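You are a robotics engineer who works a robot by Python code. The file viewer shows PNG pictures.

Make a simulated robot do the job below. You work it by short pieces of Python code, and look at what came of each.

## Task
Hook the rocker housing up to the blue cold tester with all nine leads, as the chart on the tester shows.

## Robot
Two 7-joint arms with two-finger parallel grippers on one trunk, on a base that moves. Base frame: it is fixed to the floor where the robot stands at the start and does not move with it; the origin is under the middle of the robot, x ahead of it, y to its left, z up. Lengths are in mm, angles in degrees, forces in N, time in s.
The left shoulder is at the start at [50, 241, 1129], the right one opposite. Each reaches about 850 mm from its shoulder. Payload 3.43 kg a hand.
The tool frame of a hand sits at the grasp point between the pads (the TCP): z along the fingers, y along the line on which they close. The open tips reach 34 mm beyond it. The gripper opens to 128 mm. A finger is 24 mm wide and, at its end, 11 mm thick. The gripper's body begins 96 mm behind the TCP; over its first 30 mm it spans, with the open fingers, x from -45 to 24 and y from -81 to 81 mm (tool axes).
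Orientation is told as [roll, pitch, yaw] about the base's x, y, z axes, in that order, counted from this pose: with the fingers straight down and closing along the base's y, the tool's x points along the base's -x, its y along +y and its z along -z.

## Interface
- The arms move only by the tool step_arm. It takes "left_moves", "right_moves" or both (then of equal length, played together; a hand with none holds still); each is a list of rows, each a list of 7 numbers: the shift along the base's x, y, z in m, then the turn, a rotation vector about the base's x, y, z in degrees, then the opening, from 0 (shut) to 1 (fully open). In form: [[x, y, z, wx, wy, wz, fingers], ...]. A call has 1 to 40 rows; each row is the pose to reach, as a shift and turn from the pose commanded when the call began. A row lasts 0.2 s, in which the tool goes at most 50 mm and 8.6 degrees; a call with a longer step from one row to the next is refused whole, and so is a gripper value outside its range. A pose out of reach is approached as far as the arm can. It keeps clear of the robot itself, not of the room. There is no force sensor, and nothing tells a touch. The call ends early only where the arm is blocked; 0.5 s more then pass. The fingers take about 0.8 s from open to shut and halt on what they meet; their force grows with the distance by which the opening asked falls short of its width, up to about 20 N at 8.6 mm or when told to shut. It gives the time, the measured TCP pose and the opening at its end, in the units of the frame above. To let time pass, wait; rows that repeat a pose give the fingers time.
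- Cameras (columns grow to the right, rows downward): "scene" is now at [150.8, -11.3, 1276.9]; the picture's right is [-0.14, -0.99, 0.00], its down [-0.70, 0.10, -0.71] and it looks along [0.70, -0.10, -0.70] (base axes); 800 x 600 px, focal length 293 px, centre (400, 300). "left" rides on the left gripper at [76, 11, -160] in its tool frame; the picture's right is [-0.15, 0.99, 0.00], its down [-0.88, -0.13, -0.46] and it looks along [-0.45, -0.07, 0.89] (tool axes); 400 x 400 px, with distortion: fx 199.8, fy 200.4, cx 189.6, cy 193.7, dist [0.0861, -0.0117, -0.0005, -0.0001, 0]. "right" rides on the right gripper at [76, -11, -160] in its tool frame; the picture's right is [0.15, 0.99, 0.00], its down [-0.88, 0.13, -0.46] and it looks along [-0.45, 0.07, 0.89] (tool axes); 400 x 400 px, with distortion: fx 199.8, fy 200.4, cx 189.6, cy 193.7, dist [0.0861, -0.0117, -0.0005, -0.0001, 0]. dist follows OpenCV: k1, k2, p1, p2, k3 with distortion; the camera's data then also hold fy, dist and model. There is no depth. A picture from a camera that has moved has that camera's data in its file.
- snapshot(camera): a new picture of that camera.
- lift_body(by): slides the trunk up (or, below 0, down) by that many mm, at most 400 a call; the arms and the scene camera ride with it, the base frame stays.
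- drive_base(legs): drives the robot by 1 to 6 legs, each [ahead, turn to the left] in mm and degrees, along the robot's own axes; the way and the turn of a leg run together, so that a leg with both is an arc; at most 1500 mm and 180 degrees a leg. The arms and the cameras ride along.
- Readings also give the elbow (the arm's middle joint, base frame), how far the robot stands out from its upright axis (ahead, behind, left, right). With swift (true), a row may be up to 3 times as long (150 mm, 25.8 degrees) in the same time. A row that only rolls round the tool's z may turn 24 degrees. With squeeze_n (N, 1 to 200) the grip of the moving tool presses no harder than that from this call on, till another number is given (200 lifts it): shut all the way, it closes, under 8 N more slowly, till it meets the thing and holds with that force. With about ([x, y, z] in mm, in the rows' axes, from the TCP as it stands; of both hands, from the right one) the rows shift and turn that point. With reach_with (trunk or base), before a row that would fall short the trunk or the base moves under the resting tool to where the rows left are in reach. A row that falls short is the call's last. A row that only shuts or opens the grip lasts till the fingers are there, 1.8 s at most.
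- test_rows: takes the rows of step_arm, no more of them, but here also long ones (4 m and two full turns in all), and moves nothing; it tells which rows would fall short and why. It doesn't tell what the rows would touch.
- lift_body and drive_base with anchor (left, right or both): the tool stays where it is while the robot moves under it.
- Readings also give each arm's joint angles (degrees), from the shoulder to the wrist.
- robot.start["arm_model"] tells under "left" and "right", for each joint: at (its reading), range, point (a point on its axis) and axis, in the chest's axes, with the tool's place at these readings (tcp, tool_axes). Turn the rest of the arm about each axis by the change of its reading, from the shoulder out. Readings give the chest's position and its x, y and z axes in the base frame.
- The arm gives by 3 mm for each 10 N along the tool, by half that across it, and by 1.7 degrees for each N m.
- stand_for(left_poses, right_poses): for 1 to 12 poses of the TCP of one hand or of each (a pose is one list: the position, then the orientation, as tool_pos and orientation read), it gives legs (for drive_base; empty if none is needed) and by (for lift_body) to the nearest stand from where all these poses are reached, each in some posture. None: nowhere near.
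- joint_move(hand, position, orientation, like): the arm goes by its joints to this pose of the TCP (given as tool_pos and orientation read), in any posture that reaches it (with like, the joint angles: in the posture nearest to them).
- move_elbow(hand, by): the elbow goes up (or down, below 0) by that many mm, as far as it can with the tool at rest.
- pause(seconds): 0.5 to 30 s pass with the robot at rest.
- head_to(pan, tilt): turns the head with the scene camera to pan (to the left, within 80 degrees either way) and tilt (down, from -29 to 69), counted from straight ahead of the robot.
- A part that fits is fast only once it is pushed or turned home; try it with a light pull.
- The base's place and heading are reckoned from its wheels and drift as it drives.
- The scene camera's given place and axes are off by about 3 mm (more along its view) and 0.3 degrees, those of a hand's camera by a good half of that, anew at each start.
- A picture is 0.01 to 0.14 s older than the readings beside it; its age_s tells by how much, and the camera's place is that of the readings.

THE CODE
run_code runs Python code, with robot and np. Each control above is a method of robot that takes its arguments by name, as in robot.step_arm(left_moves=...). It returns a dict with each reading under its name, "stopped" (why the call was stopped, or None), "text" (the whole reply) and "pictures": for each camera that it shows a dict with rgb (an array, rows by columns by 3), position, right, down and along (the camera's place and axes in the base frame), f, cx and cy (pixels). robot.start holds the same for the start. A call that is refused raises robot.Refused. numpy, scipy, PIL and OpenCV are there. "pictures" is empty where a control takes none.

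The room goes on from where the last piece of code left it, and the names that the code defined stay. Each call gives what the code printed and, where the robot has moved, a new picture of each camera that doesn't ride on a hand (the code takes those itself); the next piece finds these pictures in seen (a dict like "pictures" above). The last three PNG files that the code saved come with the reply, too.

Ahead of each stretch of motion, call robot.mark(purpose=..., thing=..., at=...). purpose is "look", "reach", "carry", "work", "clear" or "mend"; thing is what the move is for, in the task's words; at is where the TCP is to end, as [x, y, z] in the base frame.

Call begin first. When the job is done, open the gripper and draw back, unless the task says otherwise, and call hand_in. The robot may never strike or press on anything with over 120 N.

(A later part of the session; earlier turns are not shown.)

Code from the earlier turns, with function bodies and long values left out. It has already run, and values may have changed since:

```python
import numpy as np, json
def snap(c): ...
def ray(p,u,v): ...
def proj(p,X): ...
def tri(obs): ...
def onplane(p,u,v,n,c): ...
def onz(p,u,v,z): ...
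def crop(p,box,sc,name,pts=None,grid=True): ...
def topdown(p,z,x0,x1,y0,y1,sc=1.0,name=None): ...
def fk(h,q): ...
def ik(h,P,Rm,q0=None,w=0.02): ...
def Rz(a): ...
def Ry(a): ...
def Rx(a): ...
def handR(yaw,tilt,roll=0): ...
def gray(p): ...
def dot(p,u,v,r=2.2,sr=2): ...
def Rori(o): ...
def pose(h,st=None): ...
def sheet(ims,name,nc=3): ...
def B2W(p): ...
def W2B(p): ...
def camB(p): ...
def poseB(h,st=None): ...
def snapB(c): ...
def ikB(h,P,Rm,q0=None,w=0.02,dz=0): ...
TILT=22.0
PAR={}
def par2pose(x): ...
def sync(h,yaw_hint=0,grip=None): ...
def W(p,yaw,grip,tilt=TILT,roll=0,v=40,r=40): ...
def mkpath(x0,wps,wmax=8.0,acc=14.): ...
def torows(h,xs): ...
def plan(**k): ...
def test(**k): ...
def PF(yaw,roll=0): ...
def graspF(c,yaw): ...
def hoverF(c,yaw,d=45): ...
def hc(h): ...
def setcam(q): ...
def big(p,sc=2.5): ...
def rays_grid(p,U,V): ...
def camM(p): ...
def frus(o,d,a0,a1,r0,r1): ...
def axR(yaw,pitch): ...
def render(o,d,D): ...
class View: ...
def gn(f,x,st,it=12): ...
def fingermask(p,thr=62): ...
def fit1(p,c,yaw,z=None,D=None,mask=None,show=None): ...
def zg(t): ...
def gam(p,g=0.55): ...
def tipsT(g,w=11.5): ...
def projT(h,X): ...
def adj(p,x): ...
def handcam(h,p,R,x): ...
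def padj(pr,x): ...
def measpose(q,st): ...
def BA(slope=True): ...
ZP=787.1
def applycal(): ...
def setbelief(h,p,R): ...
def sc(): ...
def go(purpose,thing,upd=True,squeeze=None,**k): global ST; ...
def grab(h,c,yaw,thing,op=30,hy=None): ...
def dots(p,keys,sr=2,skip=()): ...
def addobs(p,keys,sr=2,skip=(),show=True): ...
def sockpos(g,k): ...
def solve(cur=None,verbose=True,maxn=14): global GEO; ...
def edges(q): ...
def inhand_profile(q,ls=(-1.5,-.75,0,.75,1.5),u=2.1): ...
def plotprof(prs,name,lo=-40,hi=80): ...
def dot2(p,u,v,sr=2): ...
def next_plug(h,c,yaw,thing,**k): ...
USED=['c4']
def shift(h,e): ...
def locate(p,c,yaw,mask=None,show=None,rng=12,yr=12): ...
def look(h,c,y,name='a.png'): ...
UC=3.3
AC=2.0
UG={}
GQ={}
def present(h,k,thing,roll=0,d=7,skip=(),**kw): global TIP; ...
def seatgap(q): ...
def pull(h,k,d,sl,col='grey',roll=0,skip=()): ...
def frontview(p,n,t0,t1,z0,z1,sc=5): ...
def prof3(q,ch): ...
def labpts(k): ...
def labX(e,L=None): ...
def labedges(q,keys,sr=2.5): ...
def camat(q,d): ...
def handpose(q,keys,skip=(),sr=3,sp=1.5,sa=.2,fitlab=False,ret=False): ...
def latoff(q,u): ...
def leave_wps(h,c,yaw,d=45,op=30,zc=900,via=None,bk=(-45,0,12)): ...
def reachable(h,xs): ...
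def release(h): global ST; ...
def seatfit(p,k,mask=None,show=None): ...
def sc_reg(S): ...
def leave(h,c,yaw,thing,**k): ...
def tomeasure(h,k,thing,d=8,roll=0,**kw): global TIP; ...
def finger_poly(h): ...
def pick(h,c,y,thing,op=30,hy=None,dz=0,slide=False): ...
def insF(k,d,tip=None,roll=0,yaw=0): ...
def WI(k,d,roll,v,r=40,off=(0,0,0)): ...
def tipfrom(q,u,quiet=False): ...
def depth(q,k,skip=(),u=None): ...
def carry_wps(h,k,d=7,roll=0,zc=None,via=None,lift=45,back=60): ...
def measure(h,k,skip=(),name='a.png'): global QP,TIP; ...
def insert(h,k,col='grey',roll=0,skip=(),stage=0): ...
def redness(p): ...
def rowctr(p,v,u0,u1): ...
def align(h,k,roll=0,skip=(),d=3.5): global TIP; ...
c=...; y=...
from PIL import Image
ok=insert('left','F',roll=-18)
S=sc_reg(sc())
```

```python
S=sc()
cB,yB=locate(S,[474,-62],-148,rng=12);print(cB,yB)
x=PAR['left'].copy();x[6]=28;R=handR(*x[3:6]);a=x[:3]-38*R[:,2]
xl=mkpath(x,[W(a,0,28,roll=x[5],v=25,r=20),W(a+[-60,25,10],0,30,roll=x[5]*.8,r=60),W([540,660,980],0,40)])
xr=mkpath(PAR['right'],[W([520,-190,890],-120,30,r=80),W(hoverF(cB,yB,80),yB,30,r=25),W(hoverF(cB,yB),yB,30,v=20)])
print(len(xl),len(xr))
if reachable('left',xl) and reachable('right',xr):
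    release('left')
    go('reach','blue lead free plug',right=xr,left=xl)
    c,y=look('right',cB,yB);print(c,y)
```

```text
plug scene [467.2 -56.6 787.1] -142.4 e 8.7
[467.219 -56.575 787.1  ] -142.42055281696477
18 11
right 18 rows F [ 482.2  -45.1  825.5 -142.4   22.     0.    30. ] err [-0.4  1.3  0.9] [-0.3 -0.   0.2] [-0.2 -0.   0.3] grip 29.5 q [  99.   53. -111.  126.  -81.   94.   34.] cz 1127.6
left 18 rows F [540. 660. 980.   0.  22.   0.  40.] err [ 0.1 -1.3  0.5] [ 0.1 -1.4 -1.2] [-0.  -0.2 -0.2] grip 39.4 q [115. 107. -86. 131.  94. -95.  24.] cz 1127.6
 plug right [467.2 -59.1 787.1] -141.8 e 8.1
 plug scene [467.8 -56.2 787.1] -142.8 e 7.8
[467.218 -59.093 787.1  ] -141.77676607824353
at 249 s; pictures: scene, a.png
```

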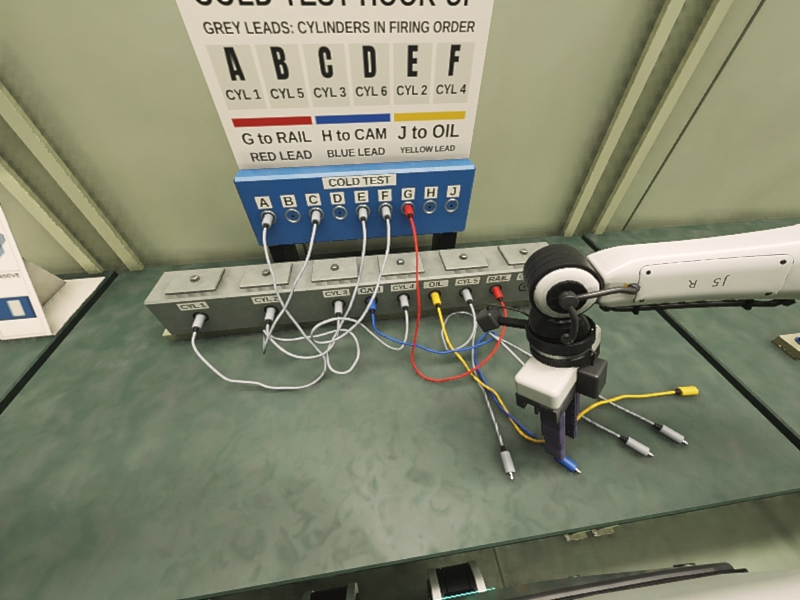

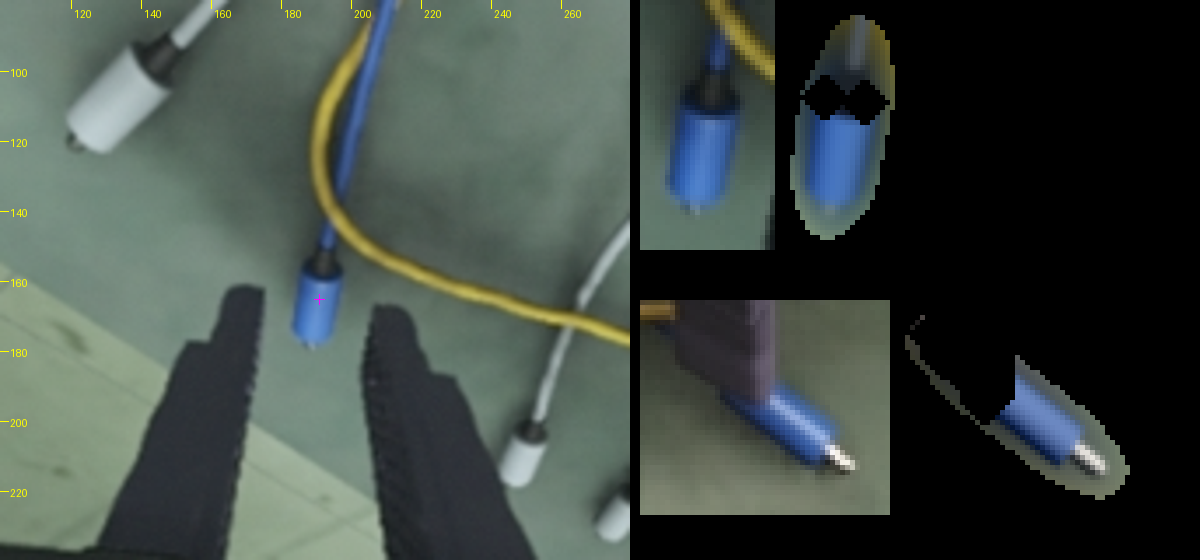

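```python
q=hc('right')
def footprint(c,y,op):
    F=graspF(c,y);R=handR(y,TILT);pts=[]
    for s in(-1,1):
        for a in np.linspace(-12,12,7):
            for l in(op/2,op/2+11): 
                p=F+R[:,0]*a+R[:,1]*s*l;p[2]=783;pts.append(p)
    return np.array(pts)
crop(gam(q,.8),(150,110,260,210),9,'a.png',proj(q,footprint(c,y,24)))
print(AC,UC)
for uv in [(196,141),(205,151),(215,157),(225,160),(235,163)]:
    for z in(783,788):
        print(uv,z,np.round(PF(y).T@(np.array(onz(q,uv,z))-c),1) if True else '')
```

```text
2.0 3.3
Traceback (most recent call last):
  File "code98", line 13, in <module>
    print(uv,z,np.round(PF(y).T@(np.array(onz(q,uv,z))-c),1) if True else '')
                                          ~~~^^^^^^^^
TypeError: onz() missing 1 required positional argument: 'z'
at 249 s; pictures: a.png
```

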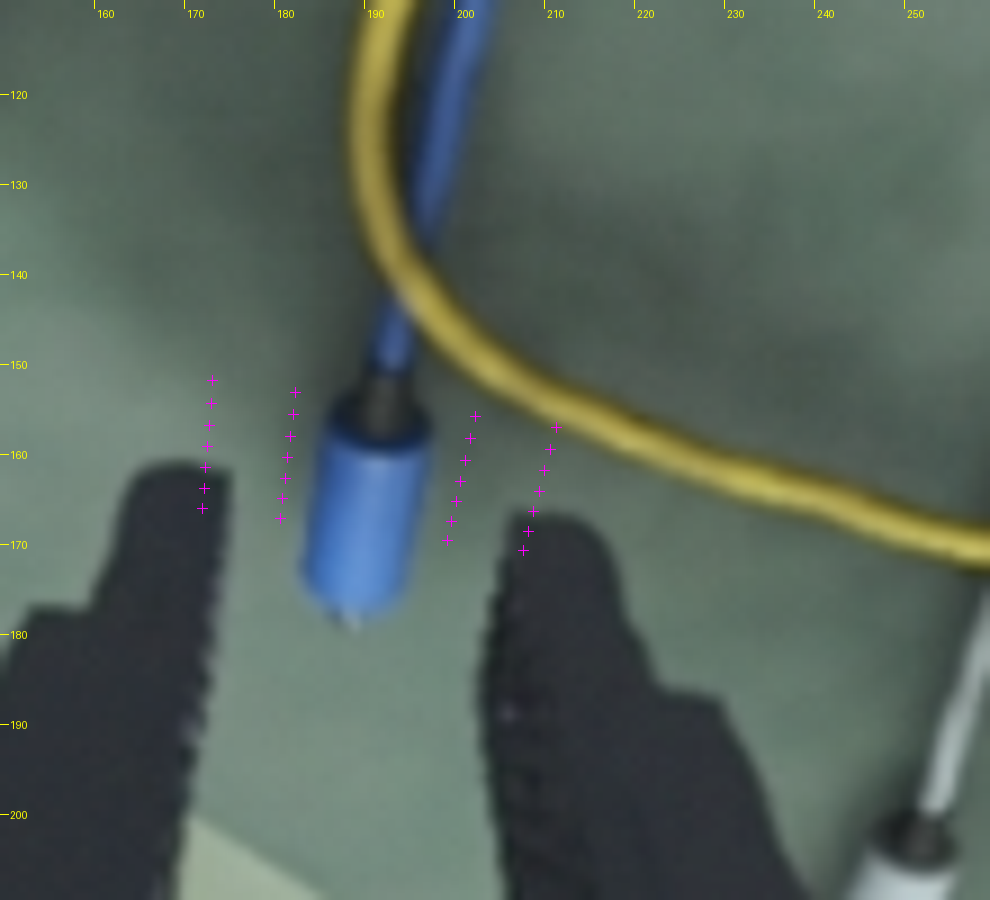

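```python
DT=0
ok=pick('right',c,y,'blue lead free plug',op=23);print(ok,edges(GQ['right']))
crop(gam(GQ['right'],.8),(140,120,240,230),8,'a.png')
for k,roll in[('H',0),('H',8),('J',0)]:
    TIP=tipfrom(GQ['right'],UG['right'],True)
    w=carry_wps('right',k,8,roll,lift=110,via=[[620,20,1020]],back=45)
    print(k,roll,reachable('right',plan(right=w)['right']))
```

```text
right 6 rows F [ 468.8  -57.9  783.8 -141.8   22.     0.     0. ] err [-1.   3.   0.9] [0.3 0.8 1. ] [ 0.  -0.  -0.4] grip 13.9 q [  94.   55. -114.  128.  -89.   90.   34.] cz 1127.6
  edges -20.48 24.71 front from 15.38 15.7
  u 2.49 front planned 16.98 seen 15.54 -> u 2.05
True [-20.48  24.71]
H 0 True
H 8 True
J 0 True
at 251 s; pictures: scene, a.png
```

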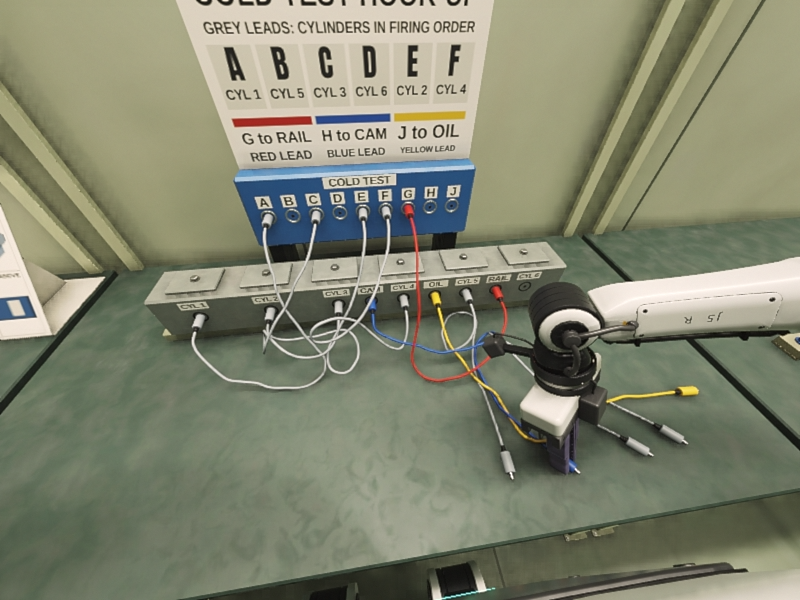

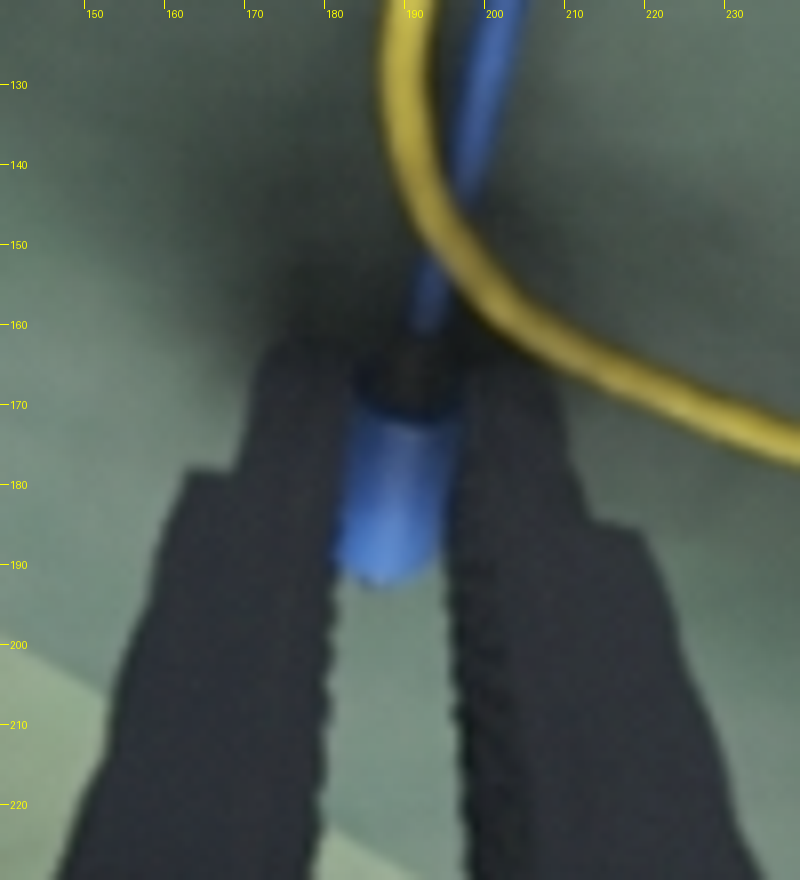

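```python
h='right';TIP=tipfrom(GQ[h],UG[h],True)
p=PAR[h][:3];y0=PAR[h][3]
w=[W(p+[2,0,25],y0,0,v=20,r=15),W(p+[30,15,150],y0,0,v=28,r=60),W([630,30,1030],y0*.5,0,r=120,v=35),WI('H',8+60,0,35,35,(0,0,12)),WI('H',32,0,20,12),WI('H',8,0,6)]
if reachable(h,plan(right=w)[h]):
    ok=go('carry','blue lead plug to socket H',right=w)
    if ok: measure(h,'H',skip=[])
Image.fromarray(sc()['rgb']).resize((1600,1200)).save('s.png')
```

```text
right 31 rows F [852.1  80.4 992.4   0.   22.    0.    0. ] err [ 1.3  0.4 -0.7] [-0.2  0.5 -0.7] [-0.1 -0.1  0.1] grip 13.9 q [ 109.   24. -100.   72.  -89.   78. -131.] cz 1127.8
  cam dev [-0.63  0.54 -0.51  0.01  0.38  0.01] F dev [-0.84  0.54 -0.59] ['D', 'J'] 61 edges rms 0.32 cost 15.5 
  edges -20.48 24.44 front from 15.61 16.06
  grasp edges [-20.48  24.71] tip - socket [-8.52  0.87 -1.25]
at 258 s; pictures: scene, a.png, s.png
```

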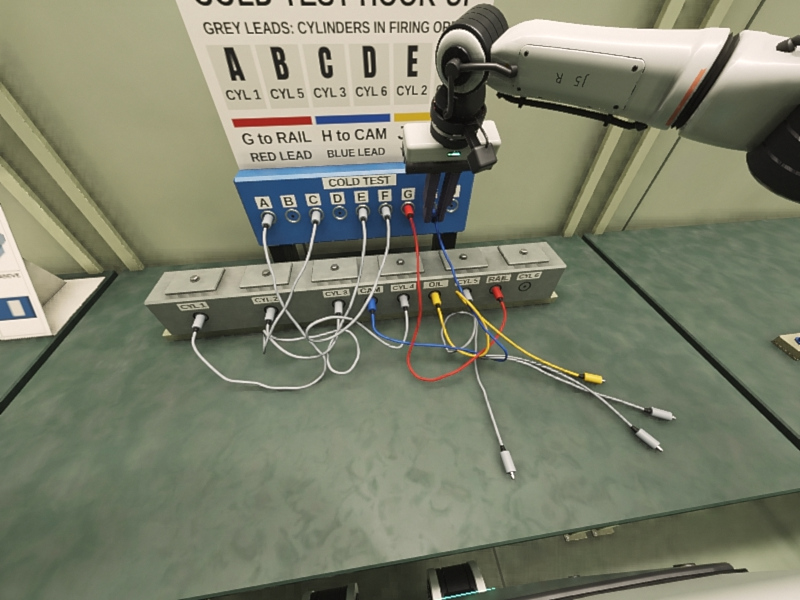

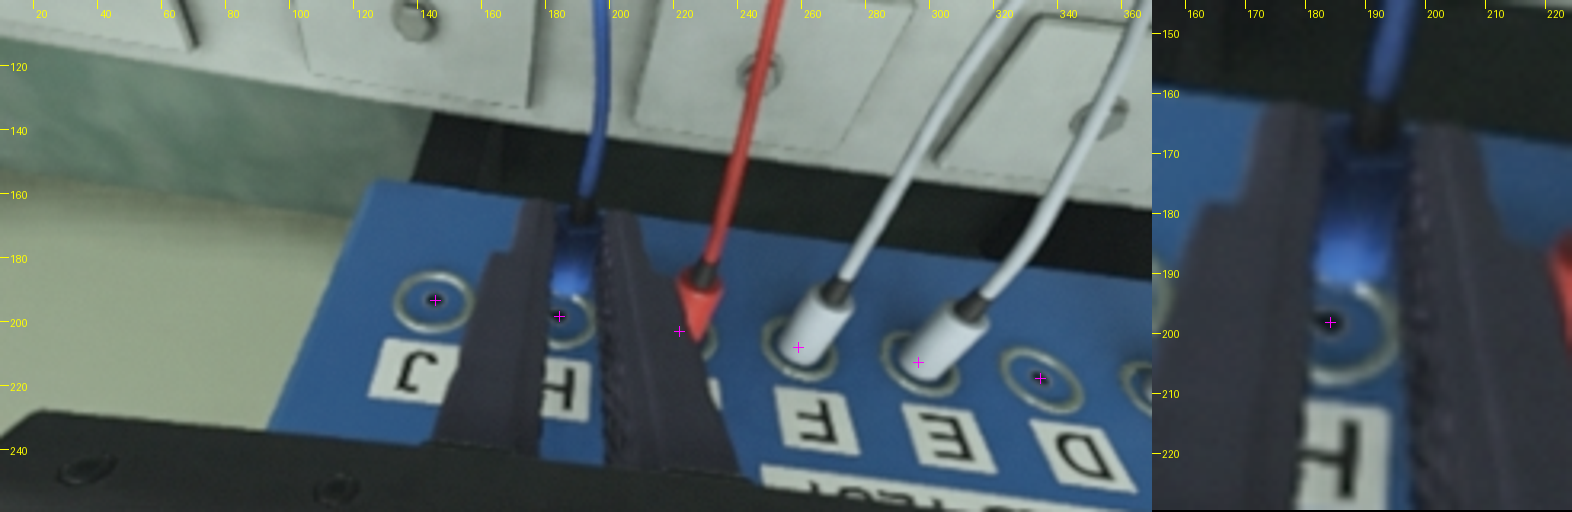

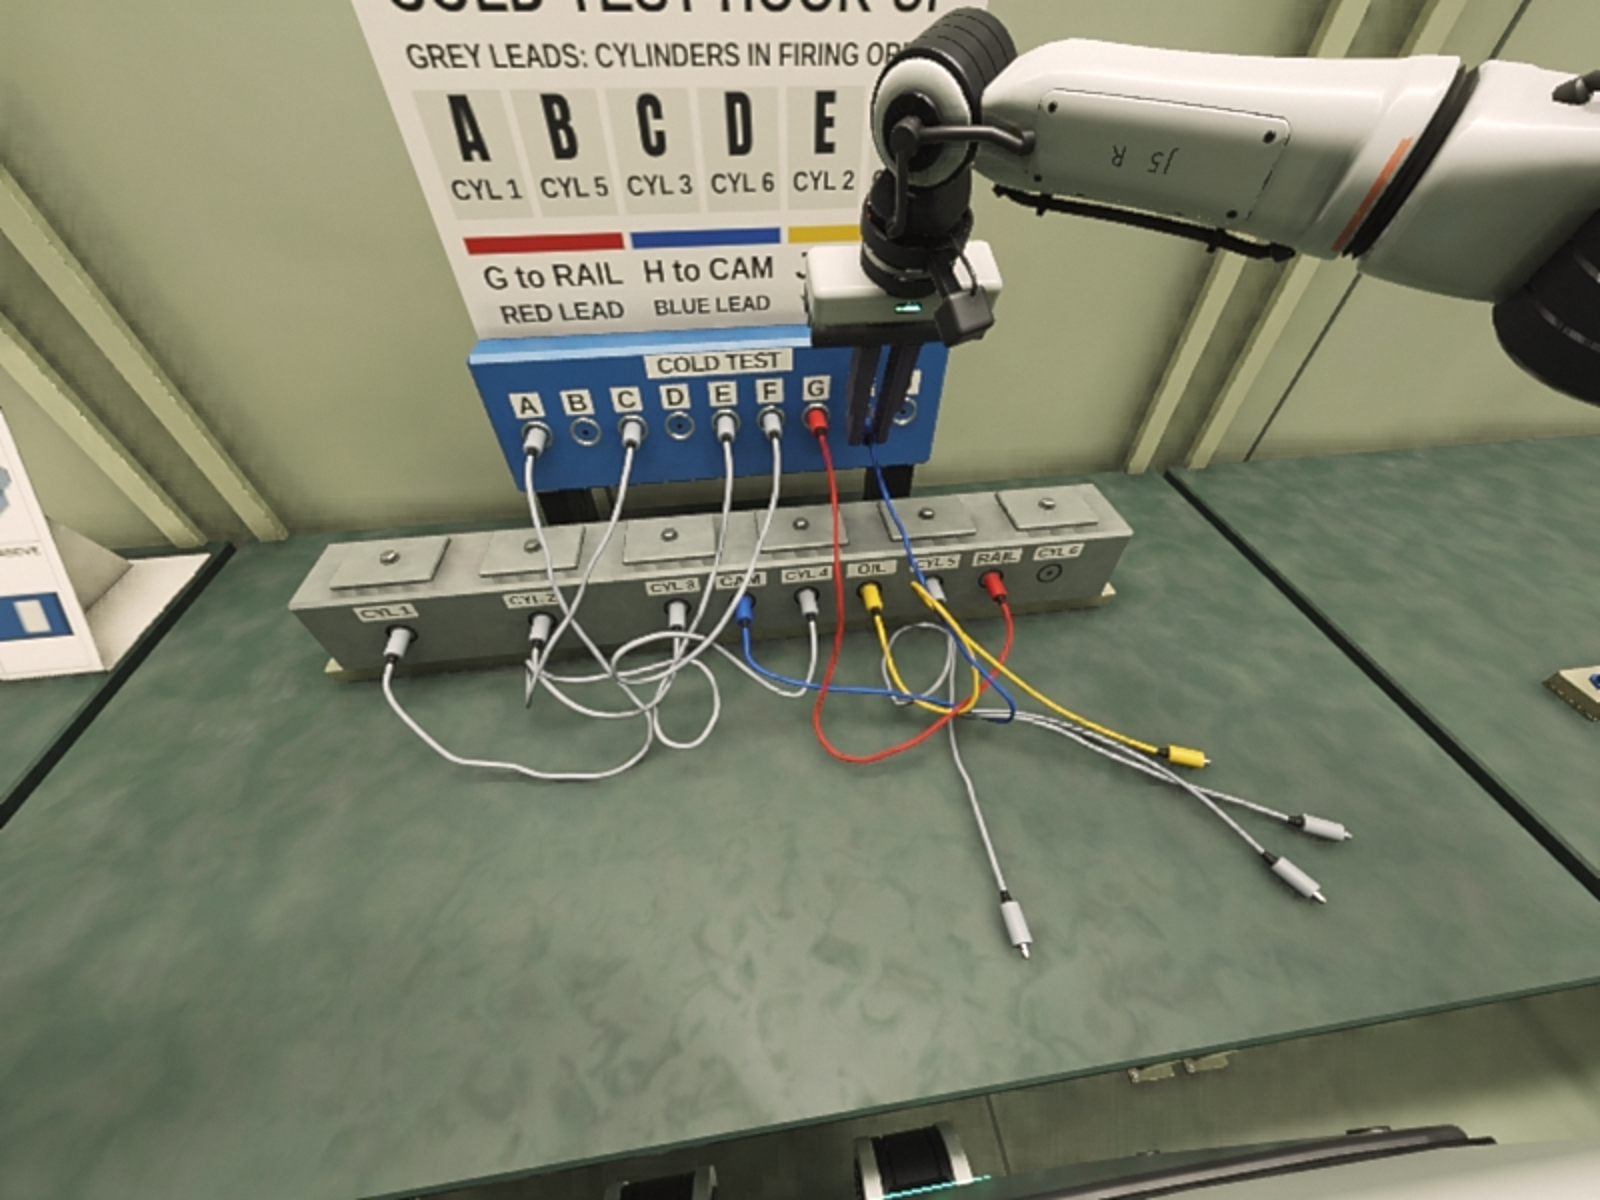

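```python
ok=insert('right','H',col='blue',roll=0);print(ok,USED)
S=sc_reg(sc())
crop(S,(380,260,720,500),5,'s.png')
```

```text
right 4 rows F [866.3  80.4 992.4   0.   22.    0.    0. ] err [-1.4 -0.7  0.2] [-0.8  0.9 -0.2] [-0.   0.   0.2] grip 13.9 q [ 108.   22. -100.   68.  -89.   78. -134.] cz 1127.1
  cam dev [-2.01 -0.16  0.17 -0.16  0.47 -0.06] F dev [-2.27 -0.22  0.07] ['D', 'J'] 59 edges rms 0.34 cost 19.8 
  edges -20.18 24.08 front from 15.27 16.35
  => tip - socket [ 3.72 -0.15 -0.15] slip -0.02
right 3 rows F [877.3  80.4 992.4   0.   22.    0.    0. ] err [-6.  -0.5 -0.8] [-4.4  0.3  1.3] [-0.2  0.4  0.1] grip 13.9 q [ 108.   21. -100.   64.  -88.   78. -136.] cz 1127.1
  cam dev [-0.17 -0.05  0.23 -0.04  0.32 -0.02] F dev [-6.57 -0.15  0.07] ['D', 'J'] 59 edges rms 0.42 cost 21.1 
  edges -20.16 23.96 front from 15.15 16.37
  => tip - socket [10.39 -0.09 -0.25] slip -0.07
  gap 14.1
right 2 rows F [868.7  80.4 992.4   0.   22.    0.    0. ] err [ 1.7 -1.   0. ] [ 2.6 -1.5  0.1] [-0.  -0.8  0. ] grip 13.9 q [ 108.   22. -100.   67.  -89.   77. -134.] cz 1128.1
  cam dev [ 1.74 -0.13 -0.28 -0.05  0.48  0.04] F dev [ 1.91 -0.15 -0.21] ['D', 'J'] 58 edges rms 0.41 cost 21.1 
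  edges -20.37 32.94 front from 23.7 16.16
  => tip - socket [14.46 -0.13 -0.04] slip 4.1
  gap 26.03
HOLDS
True ['c4', 'c5', 'oil', 'cam', 'c3', 'rail', 'c2', 'c1', 'A', 'E', 'C', 'G', 'F', 'H']
at 261 s; pictures: scene, a.png, s.png
```

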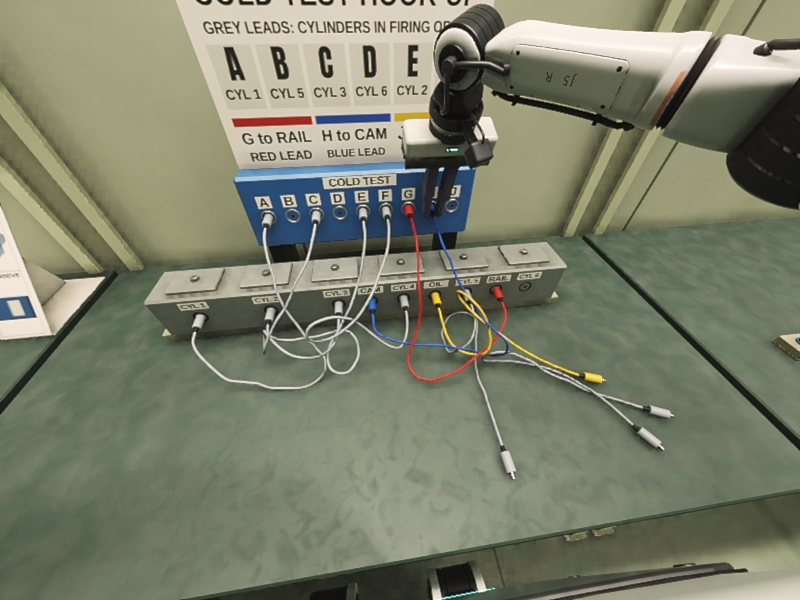

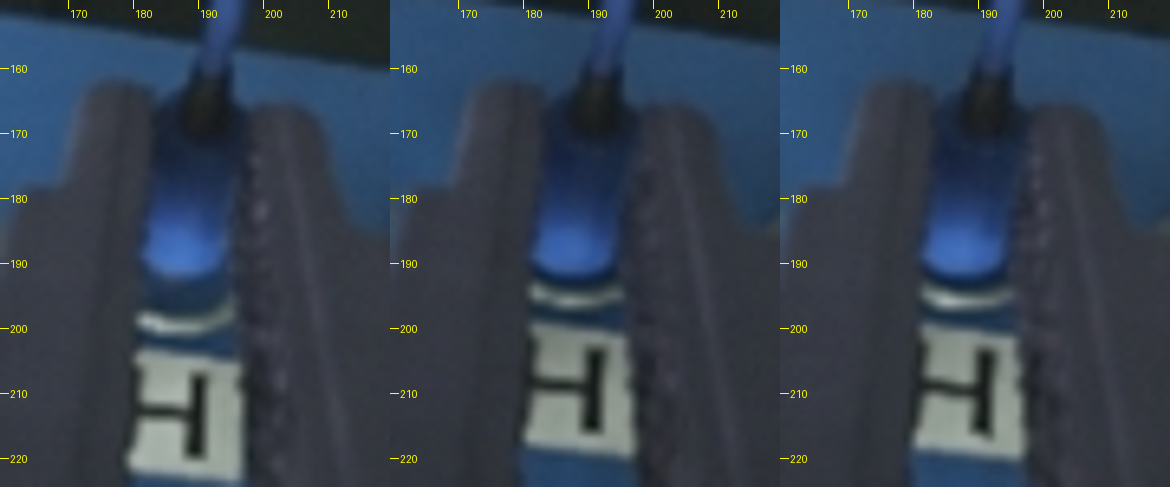

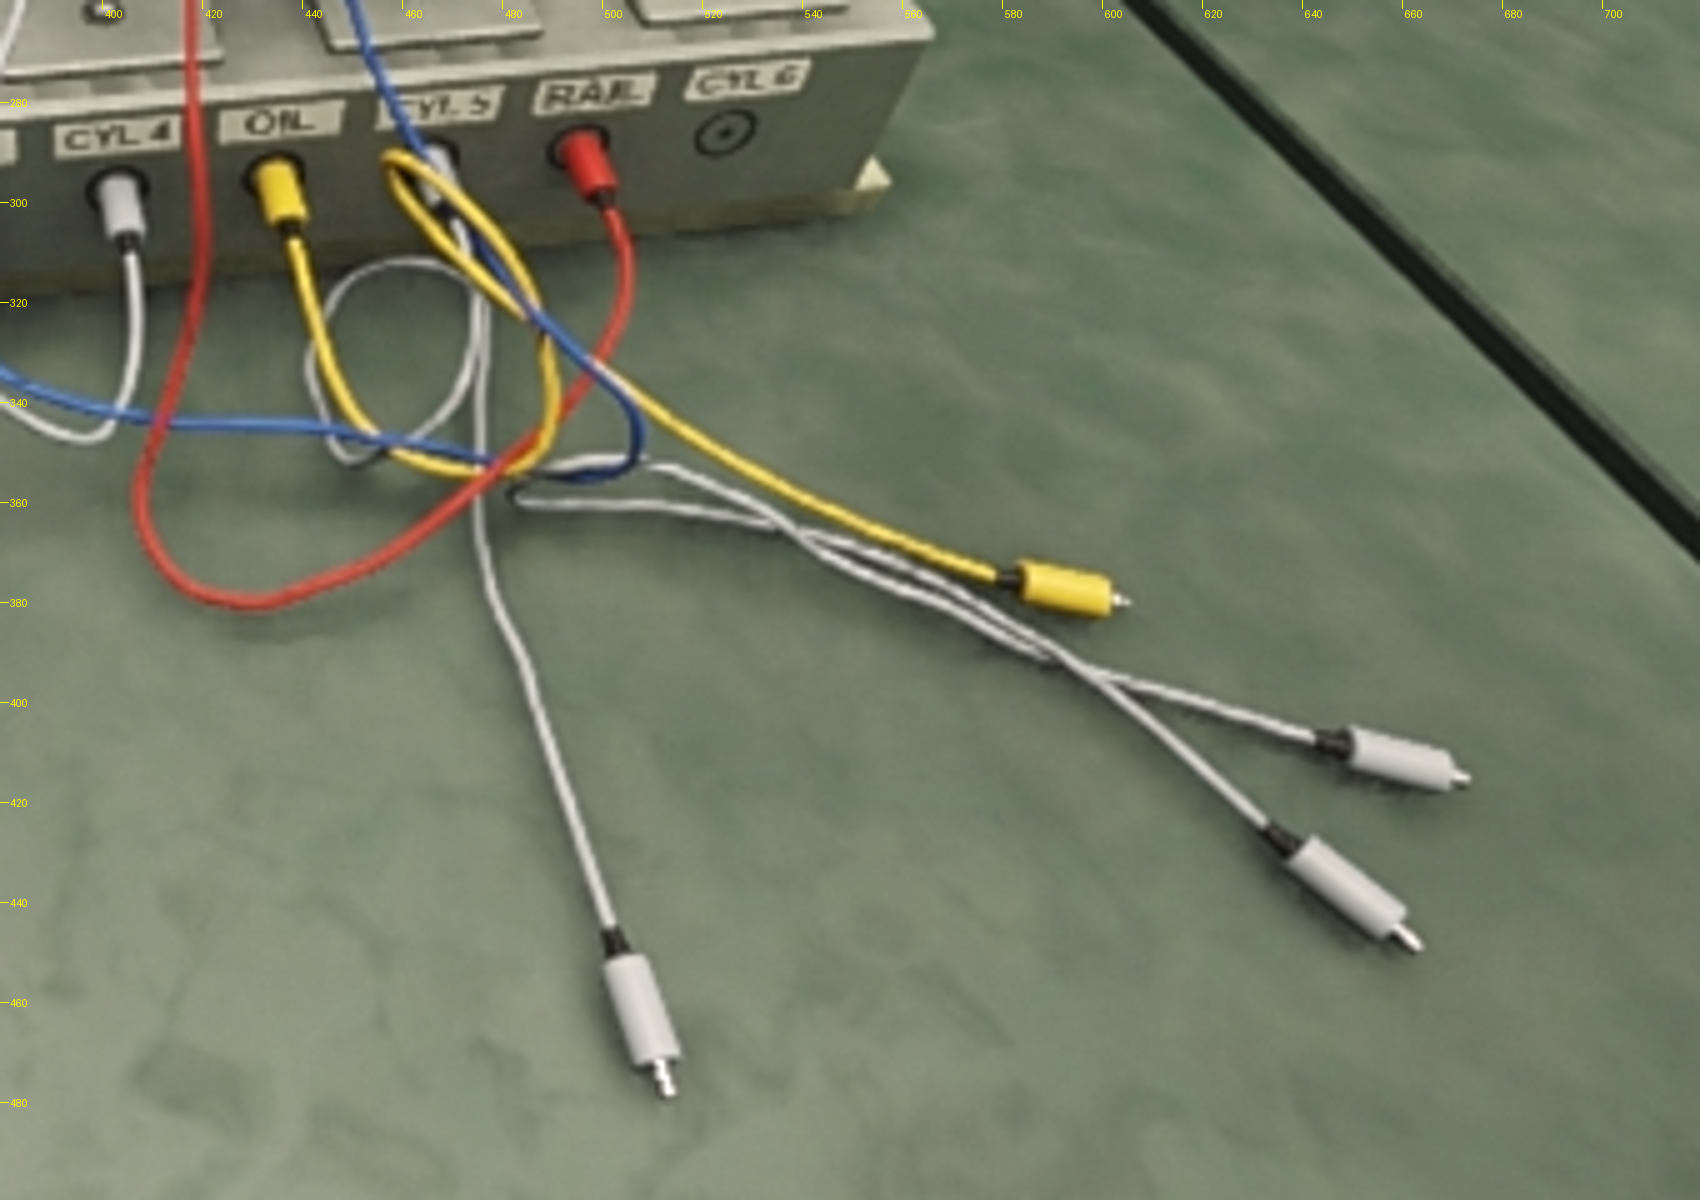

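```python
S=sc()
p0=onz(S,593,378,ZP);print(p0)
cY,yY=locate(S,p0[:2],-105,rng=10);print(cY,yY)
if leave('right',cY,yY,'yellow lead free plug',via=[660,-80,990],bk=(-45,-15,12)):
    c,y=look('right',cY,yY);print(c,y)
    Image.fromarray(hc('right')['rgb']).resize((1200,1200),Image.BICUBIC).save('r.png')
    S=sc_reg(sc());print(seatfit(S,'H'),seatfit(S,'F'))
```

```text
[ 592.299 -182.452  787.1  ]
 plug scene [ 594.1 -180.9  787.1] -114.3 e 7.4
[ 594.061 -180.878  787.1  ] -114.25669454473426
right 19 rows F [ 601.8 -163.7  825.5 -114.3   22.     0.    30. ] err [-0.7 -2.   0.6] [ 0.1 -2.7 -0.3] [-0.3  0.  -0.2] grip 30.0 q [ 107.   57. -121.  108.  -93.   93.  -17.] cz 1125.5
 plug right [ 594.1 -181.4  787.1] -113.2 e 4.3
 plug scene [ 595.4 -182.4  787.1] -110.9 e 8.6
[ 594.131 -181.41   787.1  ] -113.19243054900154
(array([-0.84, -1.17, -0.17,  0.12, -0.02]), np.float64(7.3)) (array([ 0.45, -0.28,  0.8 , -0.06,  0.  ]), np.float64(8.7))
at 266 s; pictures: scene, a.png, r.png
```

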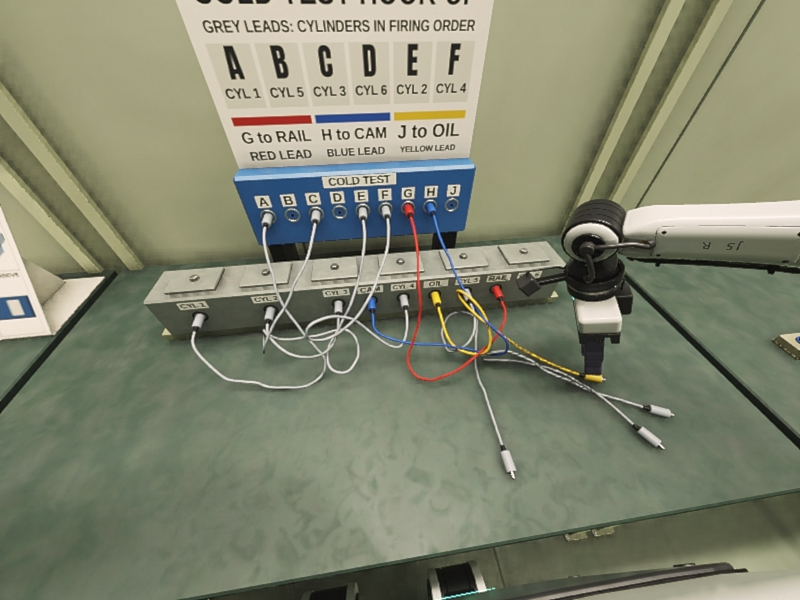

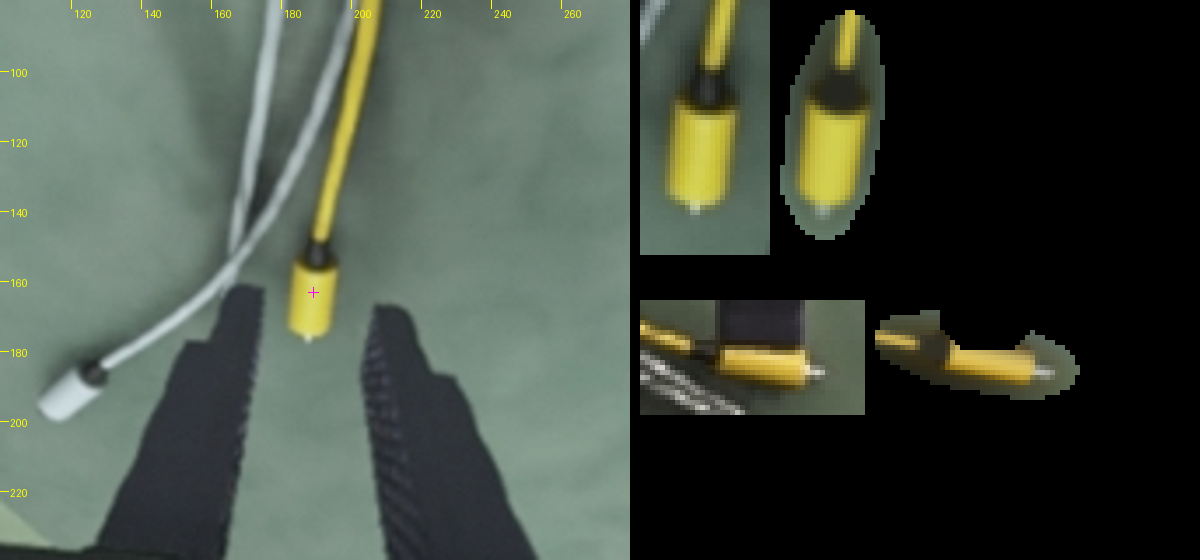

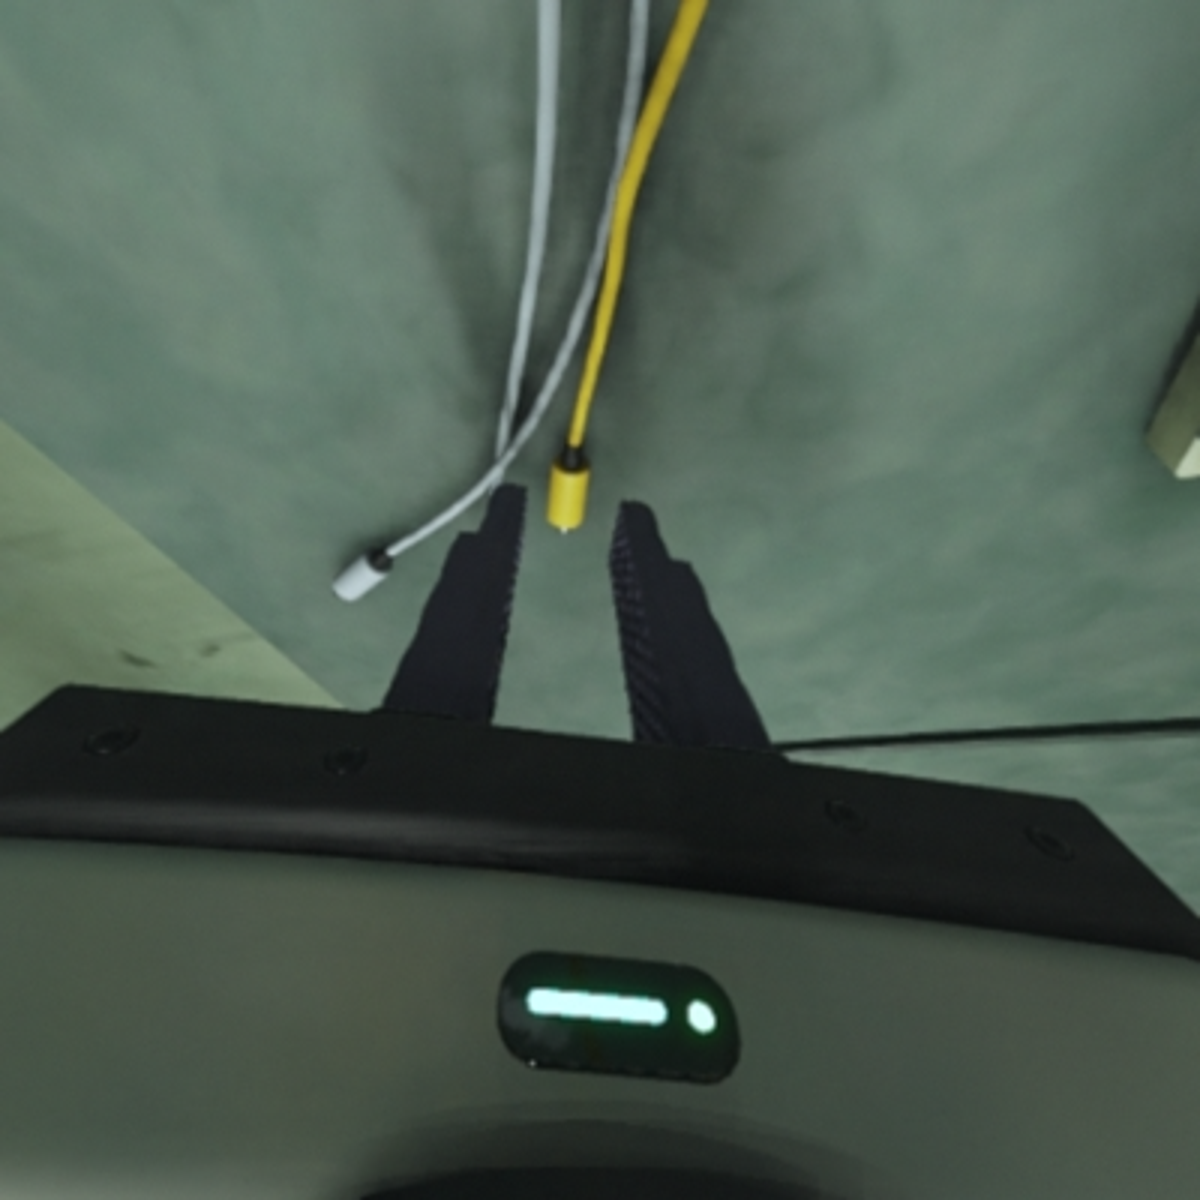

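```python
q=hc('right')
crop(gam(q,.8),(150,110,260,210),9,'a.png',proj(q,footprint(c,y,23)))
for uv in [(175,142),(170,149),(166,155)]:
    print(uv,np.round(PF(y).T@(np.array(onz(q,*uv,787))-c),1))
```

```text
(175, 142) [-27.2 -18.7  -0.1]
(170, 149) [-17.  -23.9  -0.1]
(166, 155) [ -7.6 -28.2  -0.1]
at 266 s; pictures: a.png
```

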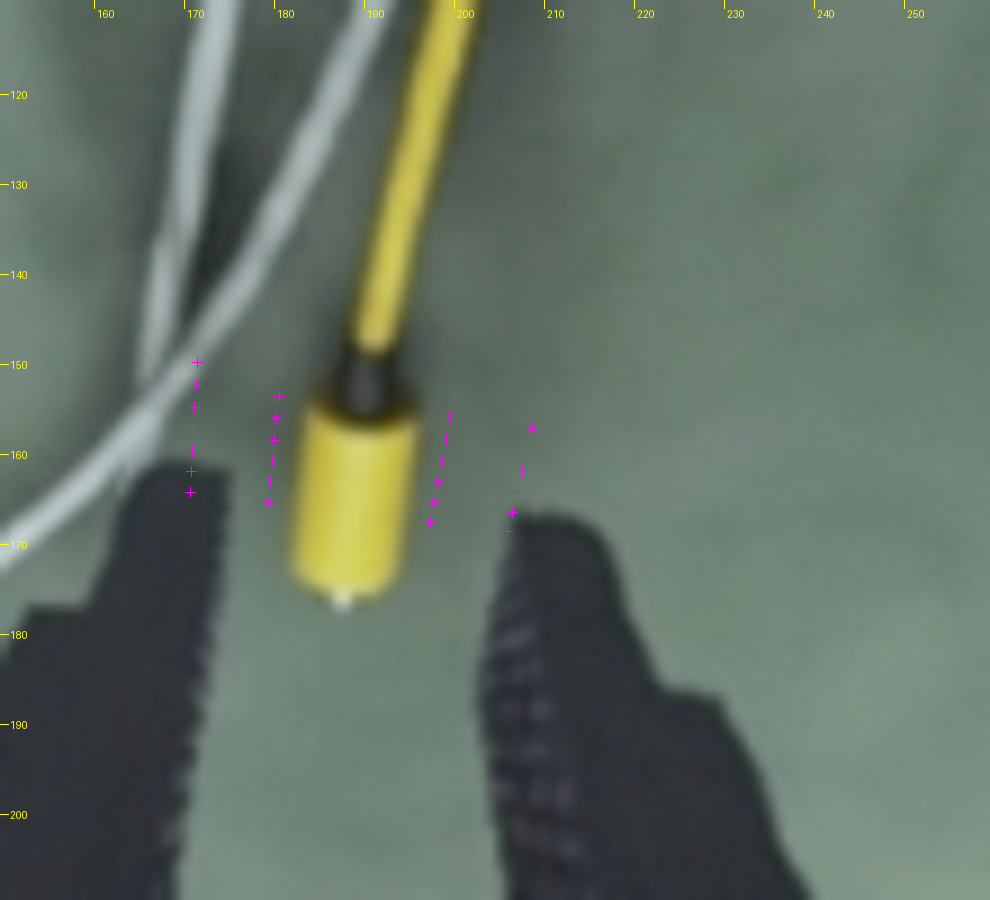

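```python
DT=0
ok=pick('right',c,y,'yellow lead free plug',op=22);print(ok,edges(GQ['right']))
crop(gam(GQ['right'],.8),(140,120,240,230),8,'a.png')
crop(sc(),(380,200,680,440),5,'s.png')
```

```text
right 5 rows F [ 594.9 -179.6  783.8 -113.2   22.     0.     0. ] err [-0.7  2.2  4. ] [-1.   2.   2.8] [-0.2  0.4  0.2] grip 13.4 q [ 103.   58. -123.  107.  -97.   88.  -18.] cz 1125.6
  edges -20.59 25.08 front from 18.05 17.28
  u 0.43 front planned 17.58 seen 17.67 -> u 0.46
True [-20.59  25.08]
at 267 s; pictures: scene, a.png, s.png
```

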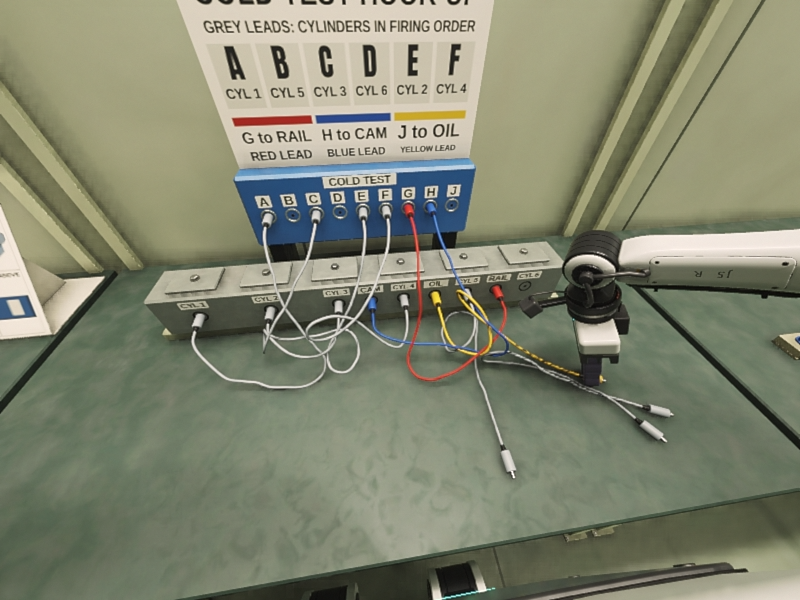

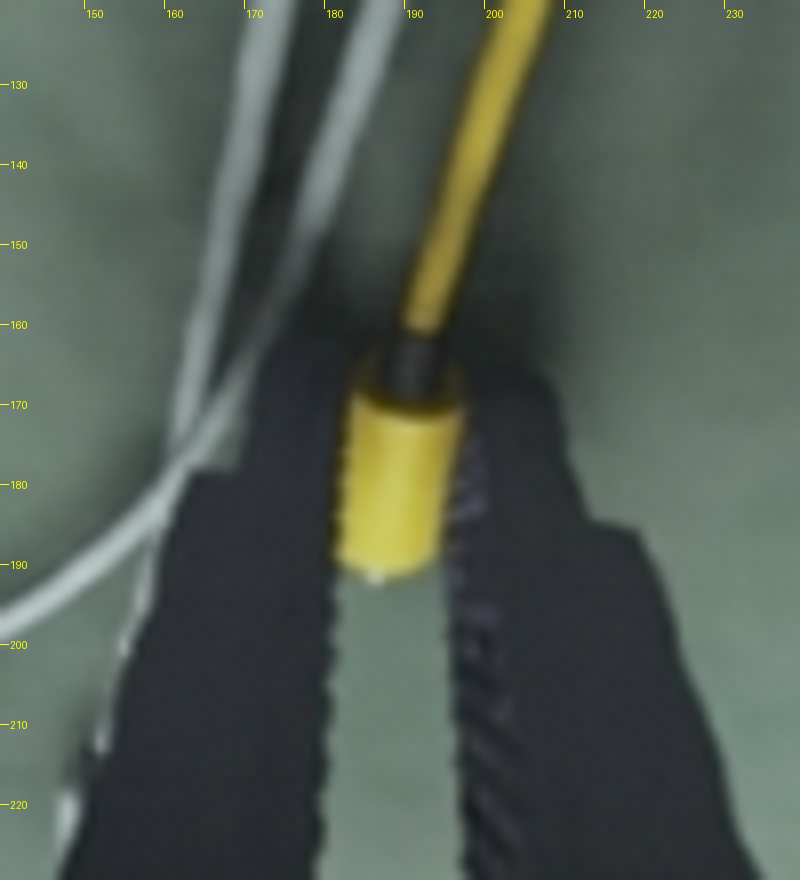

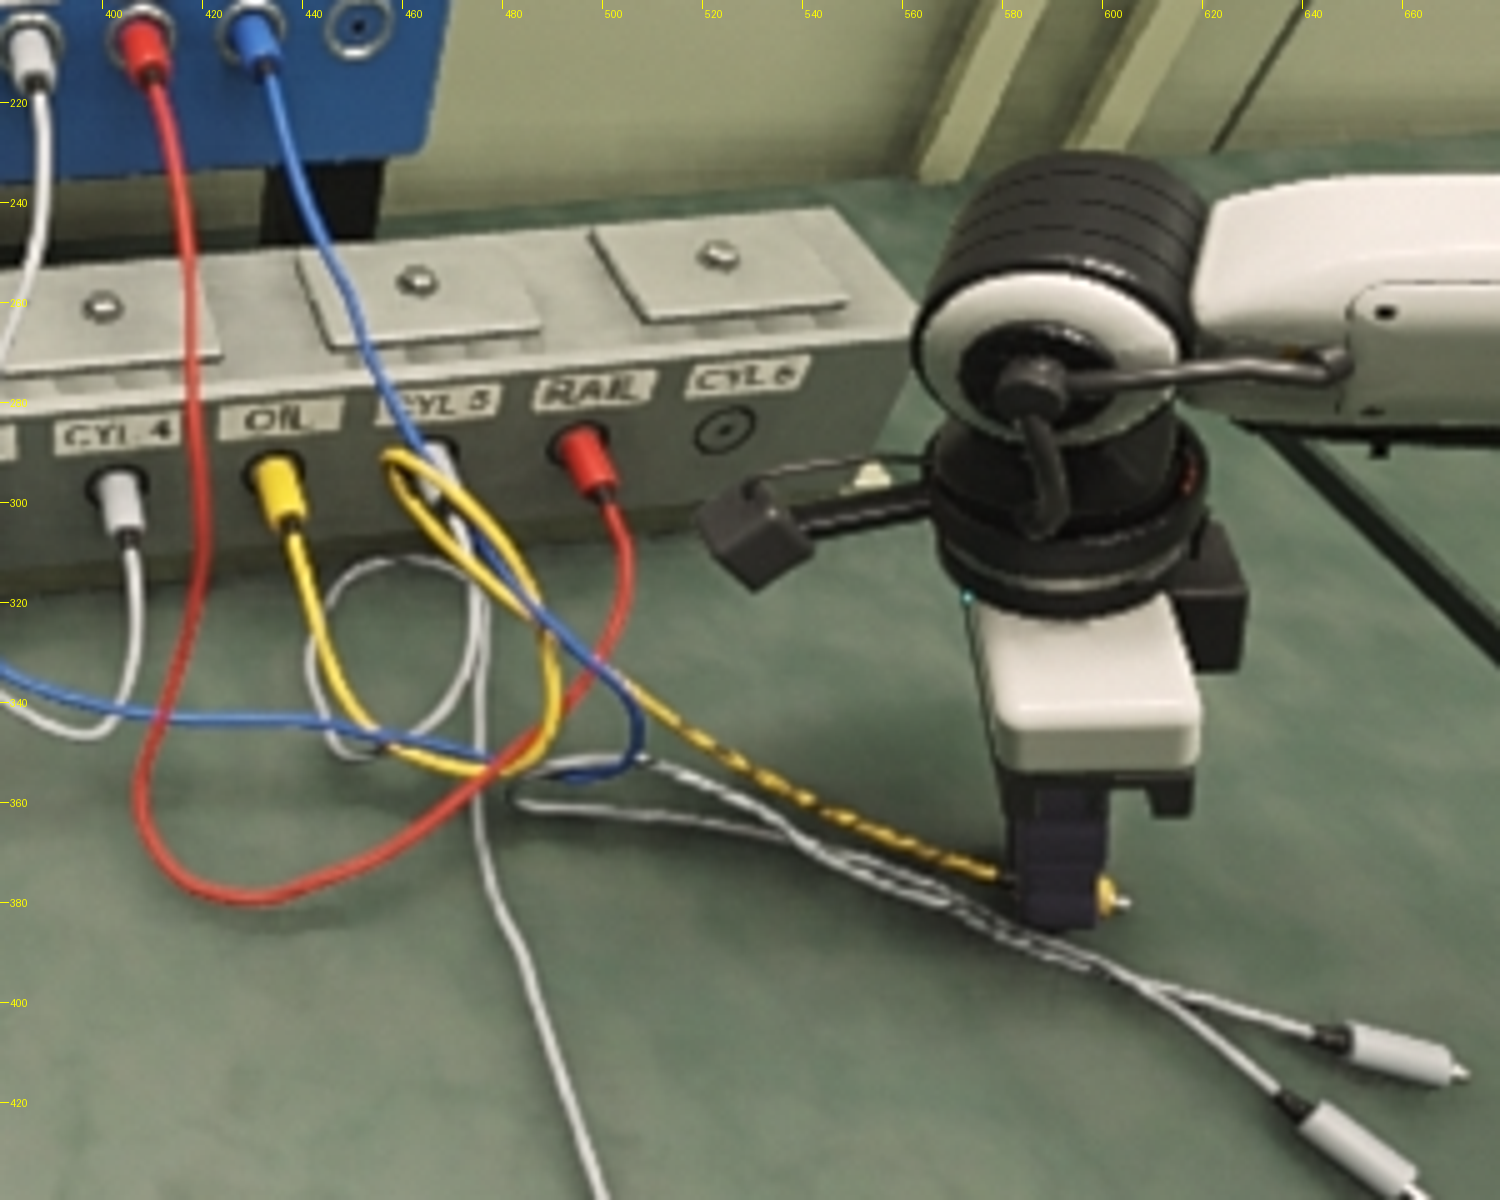

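```python
ok=tomeasure('right','J','yellow lead plug to socket J',d=8,lift=80,via=[[660,-90,1020]],roll=0,back=45)
if ok: measure('right','J',skip=[])
S=sc()
crop(S,(380,150,680,440),5,'s.png')
```

```text
right 23 rows F [850.6  36.4 994.    0.   22.    0.    0. ] err [ 0.8 -0.9  0.6] [ 1.  -0.8 -2. ] [ 0.3 -0.2 -0.1] grip 13.5 q [ 110.   30. -102.   75.  -88.   77. -135.] cz 1126.2
  cam dev [-0.82  0.16  0.48 -0.    0.25 -0.17] F dev [-0.96  0.12  0.42] ['D'] 53 edges rms 0.35 cost 15.1 
  edges -20.66 23.21 front from 16.22 17.19
  grasp edges [-20.59  25.08] tip - socket [-9.19 -0.53 -0.13]
at 273 s; pictures: scene, a.png, s.png
```

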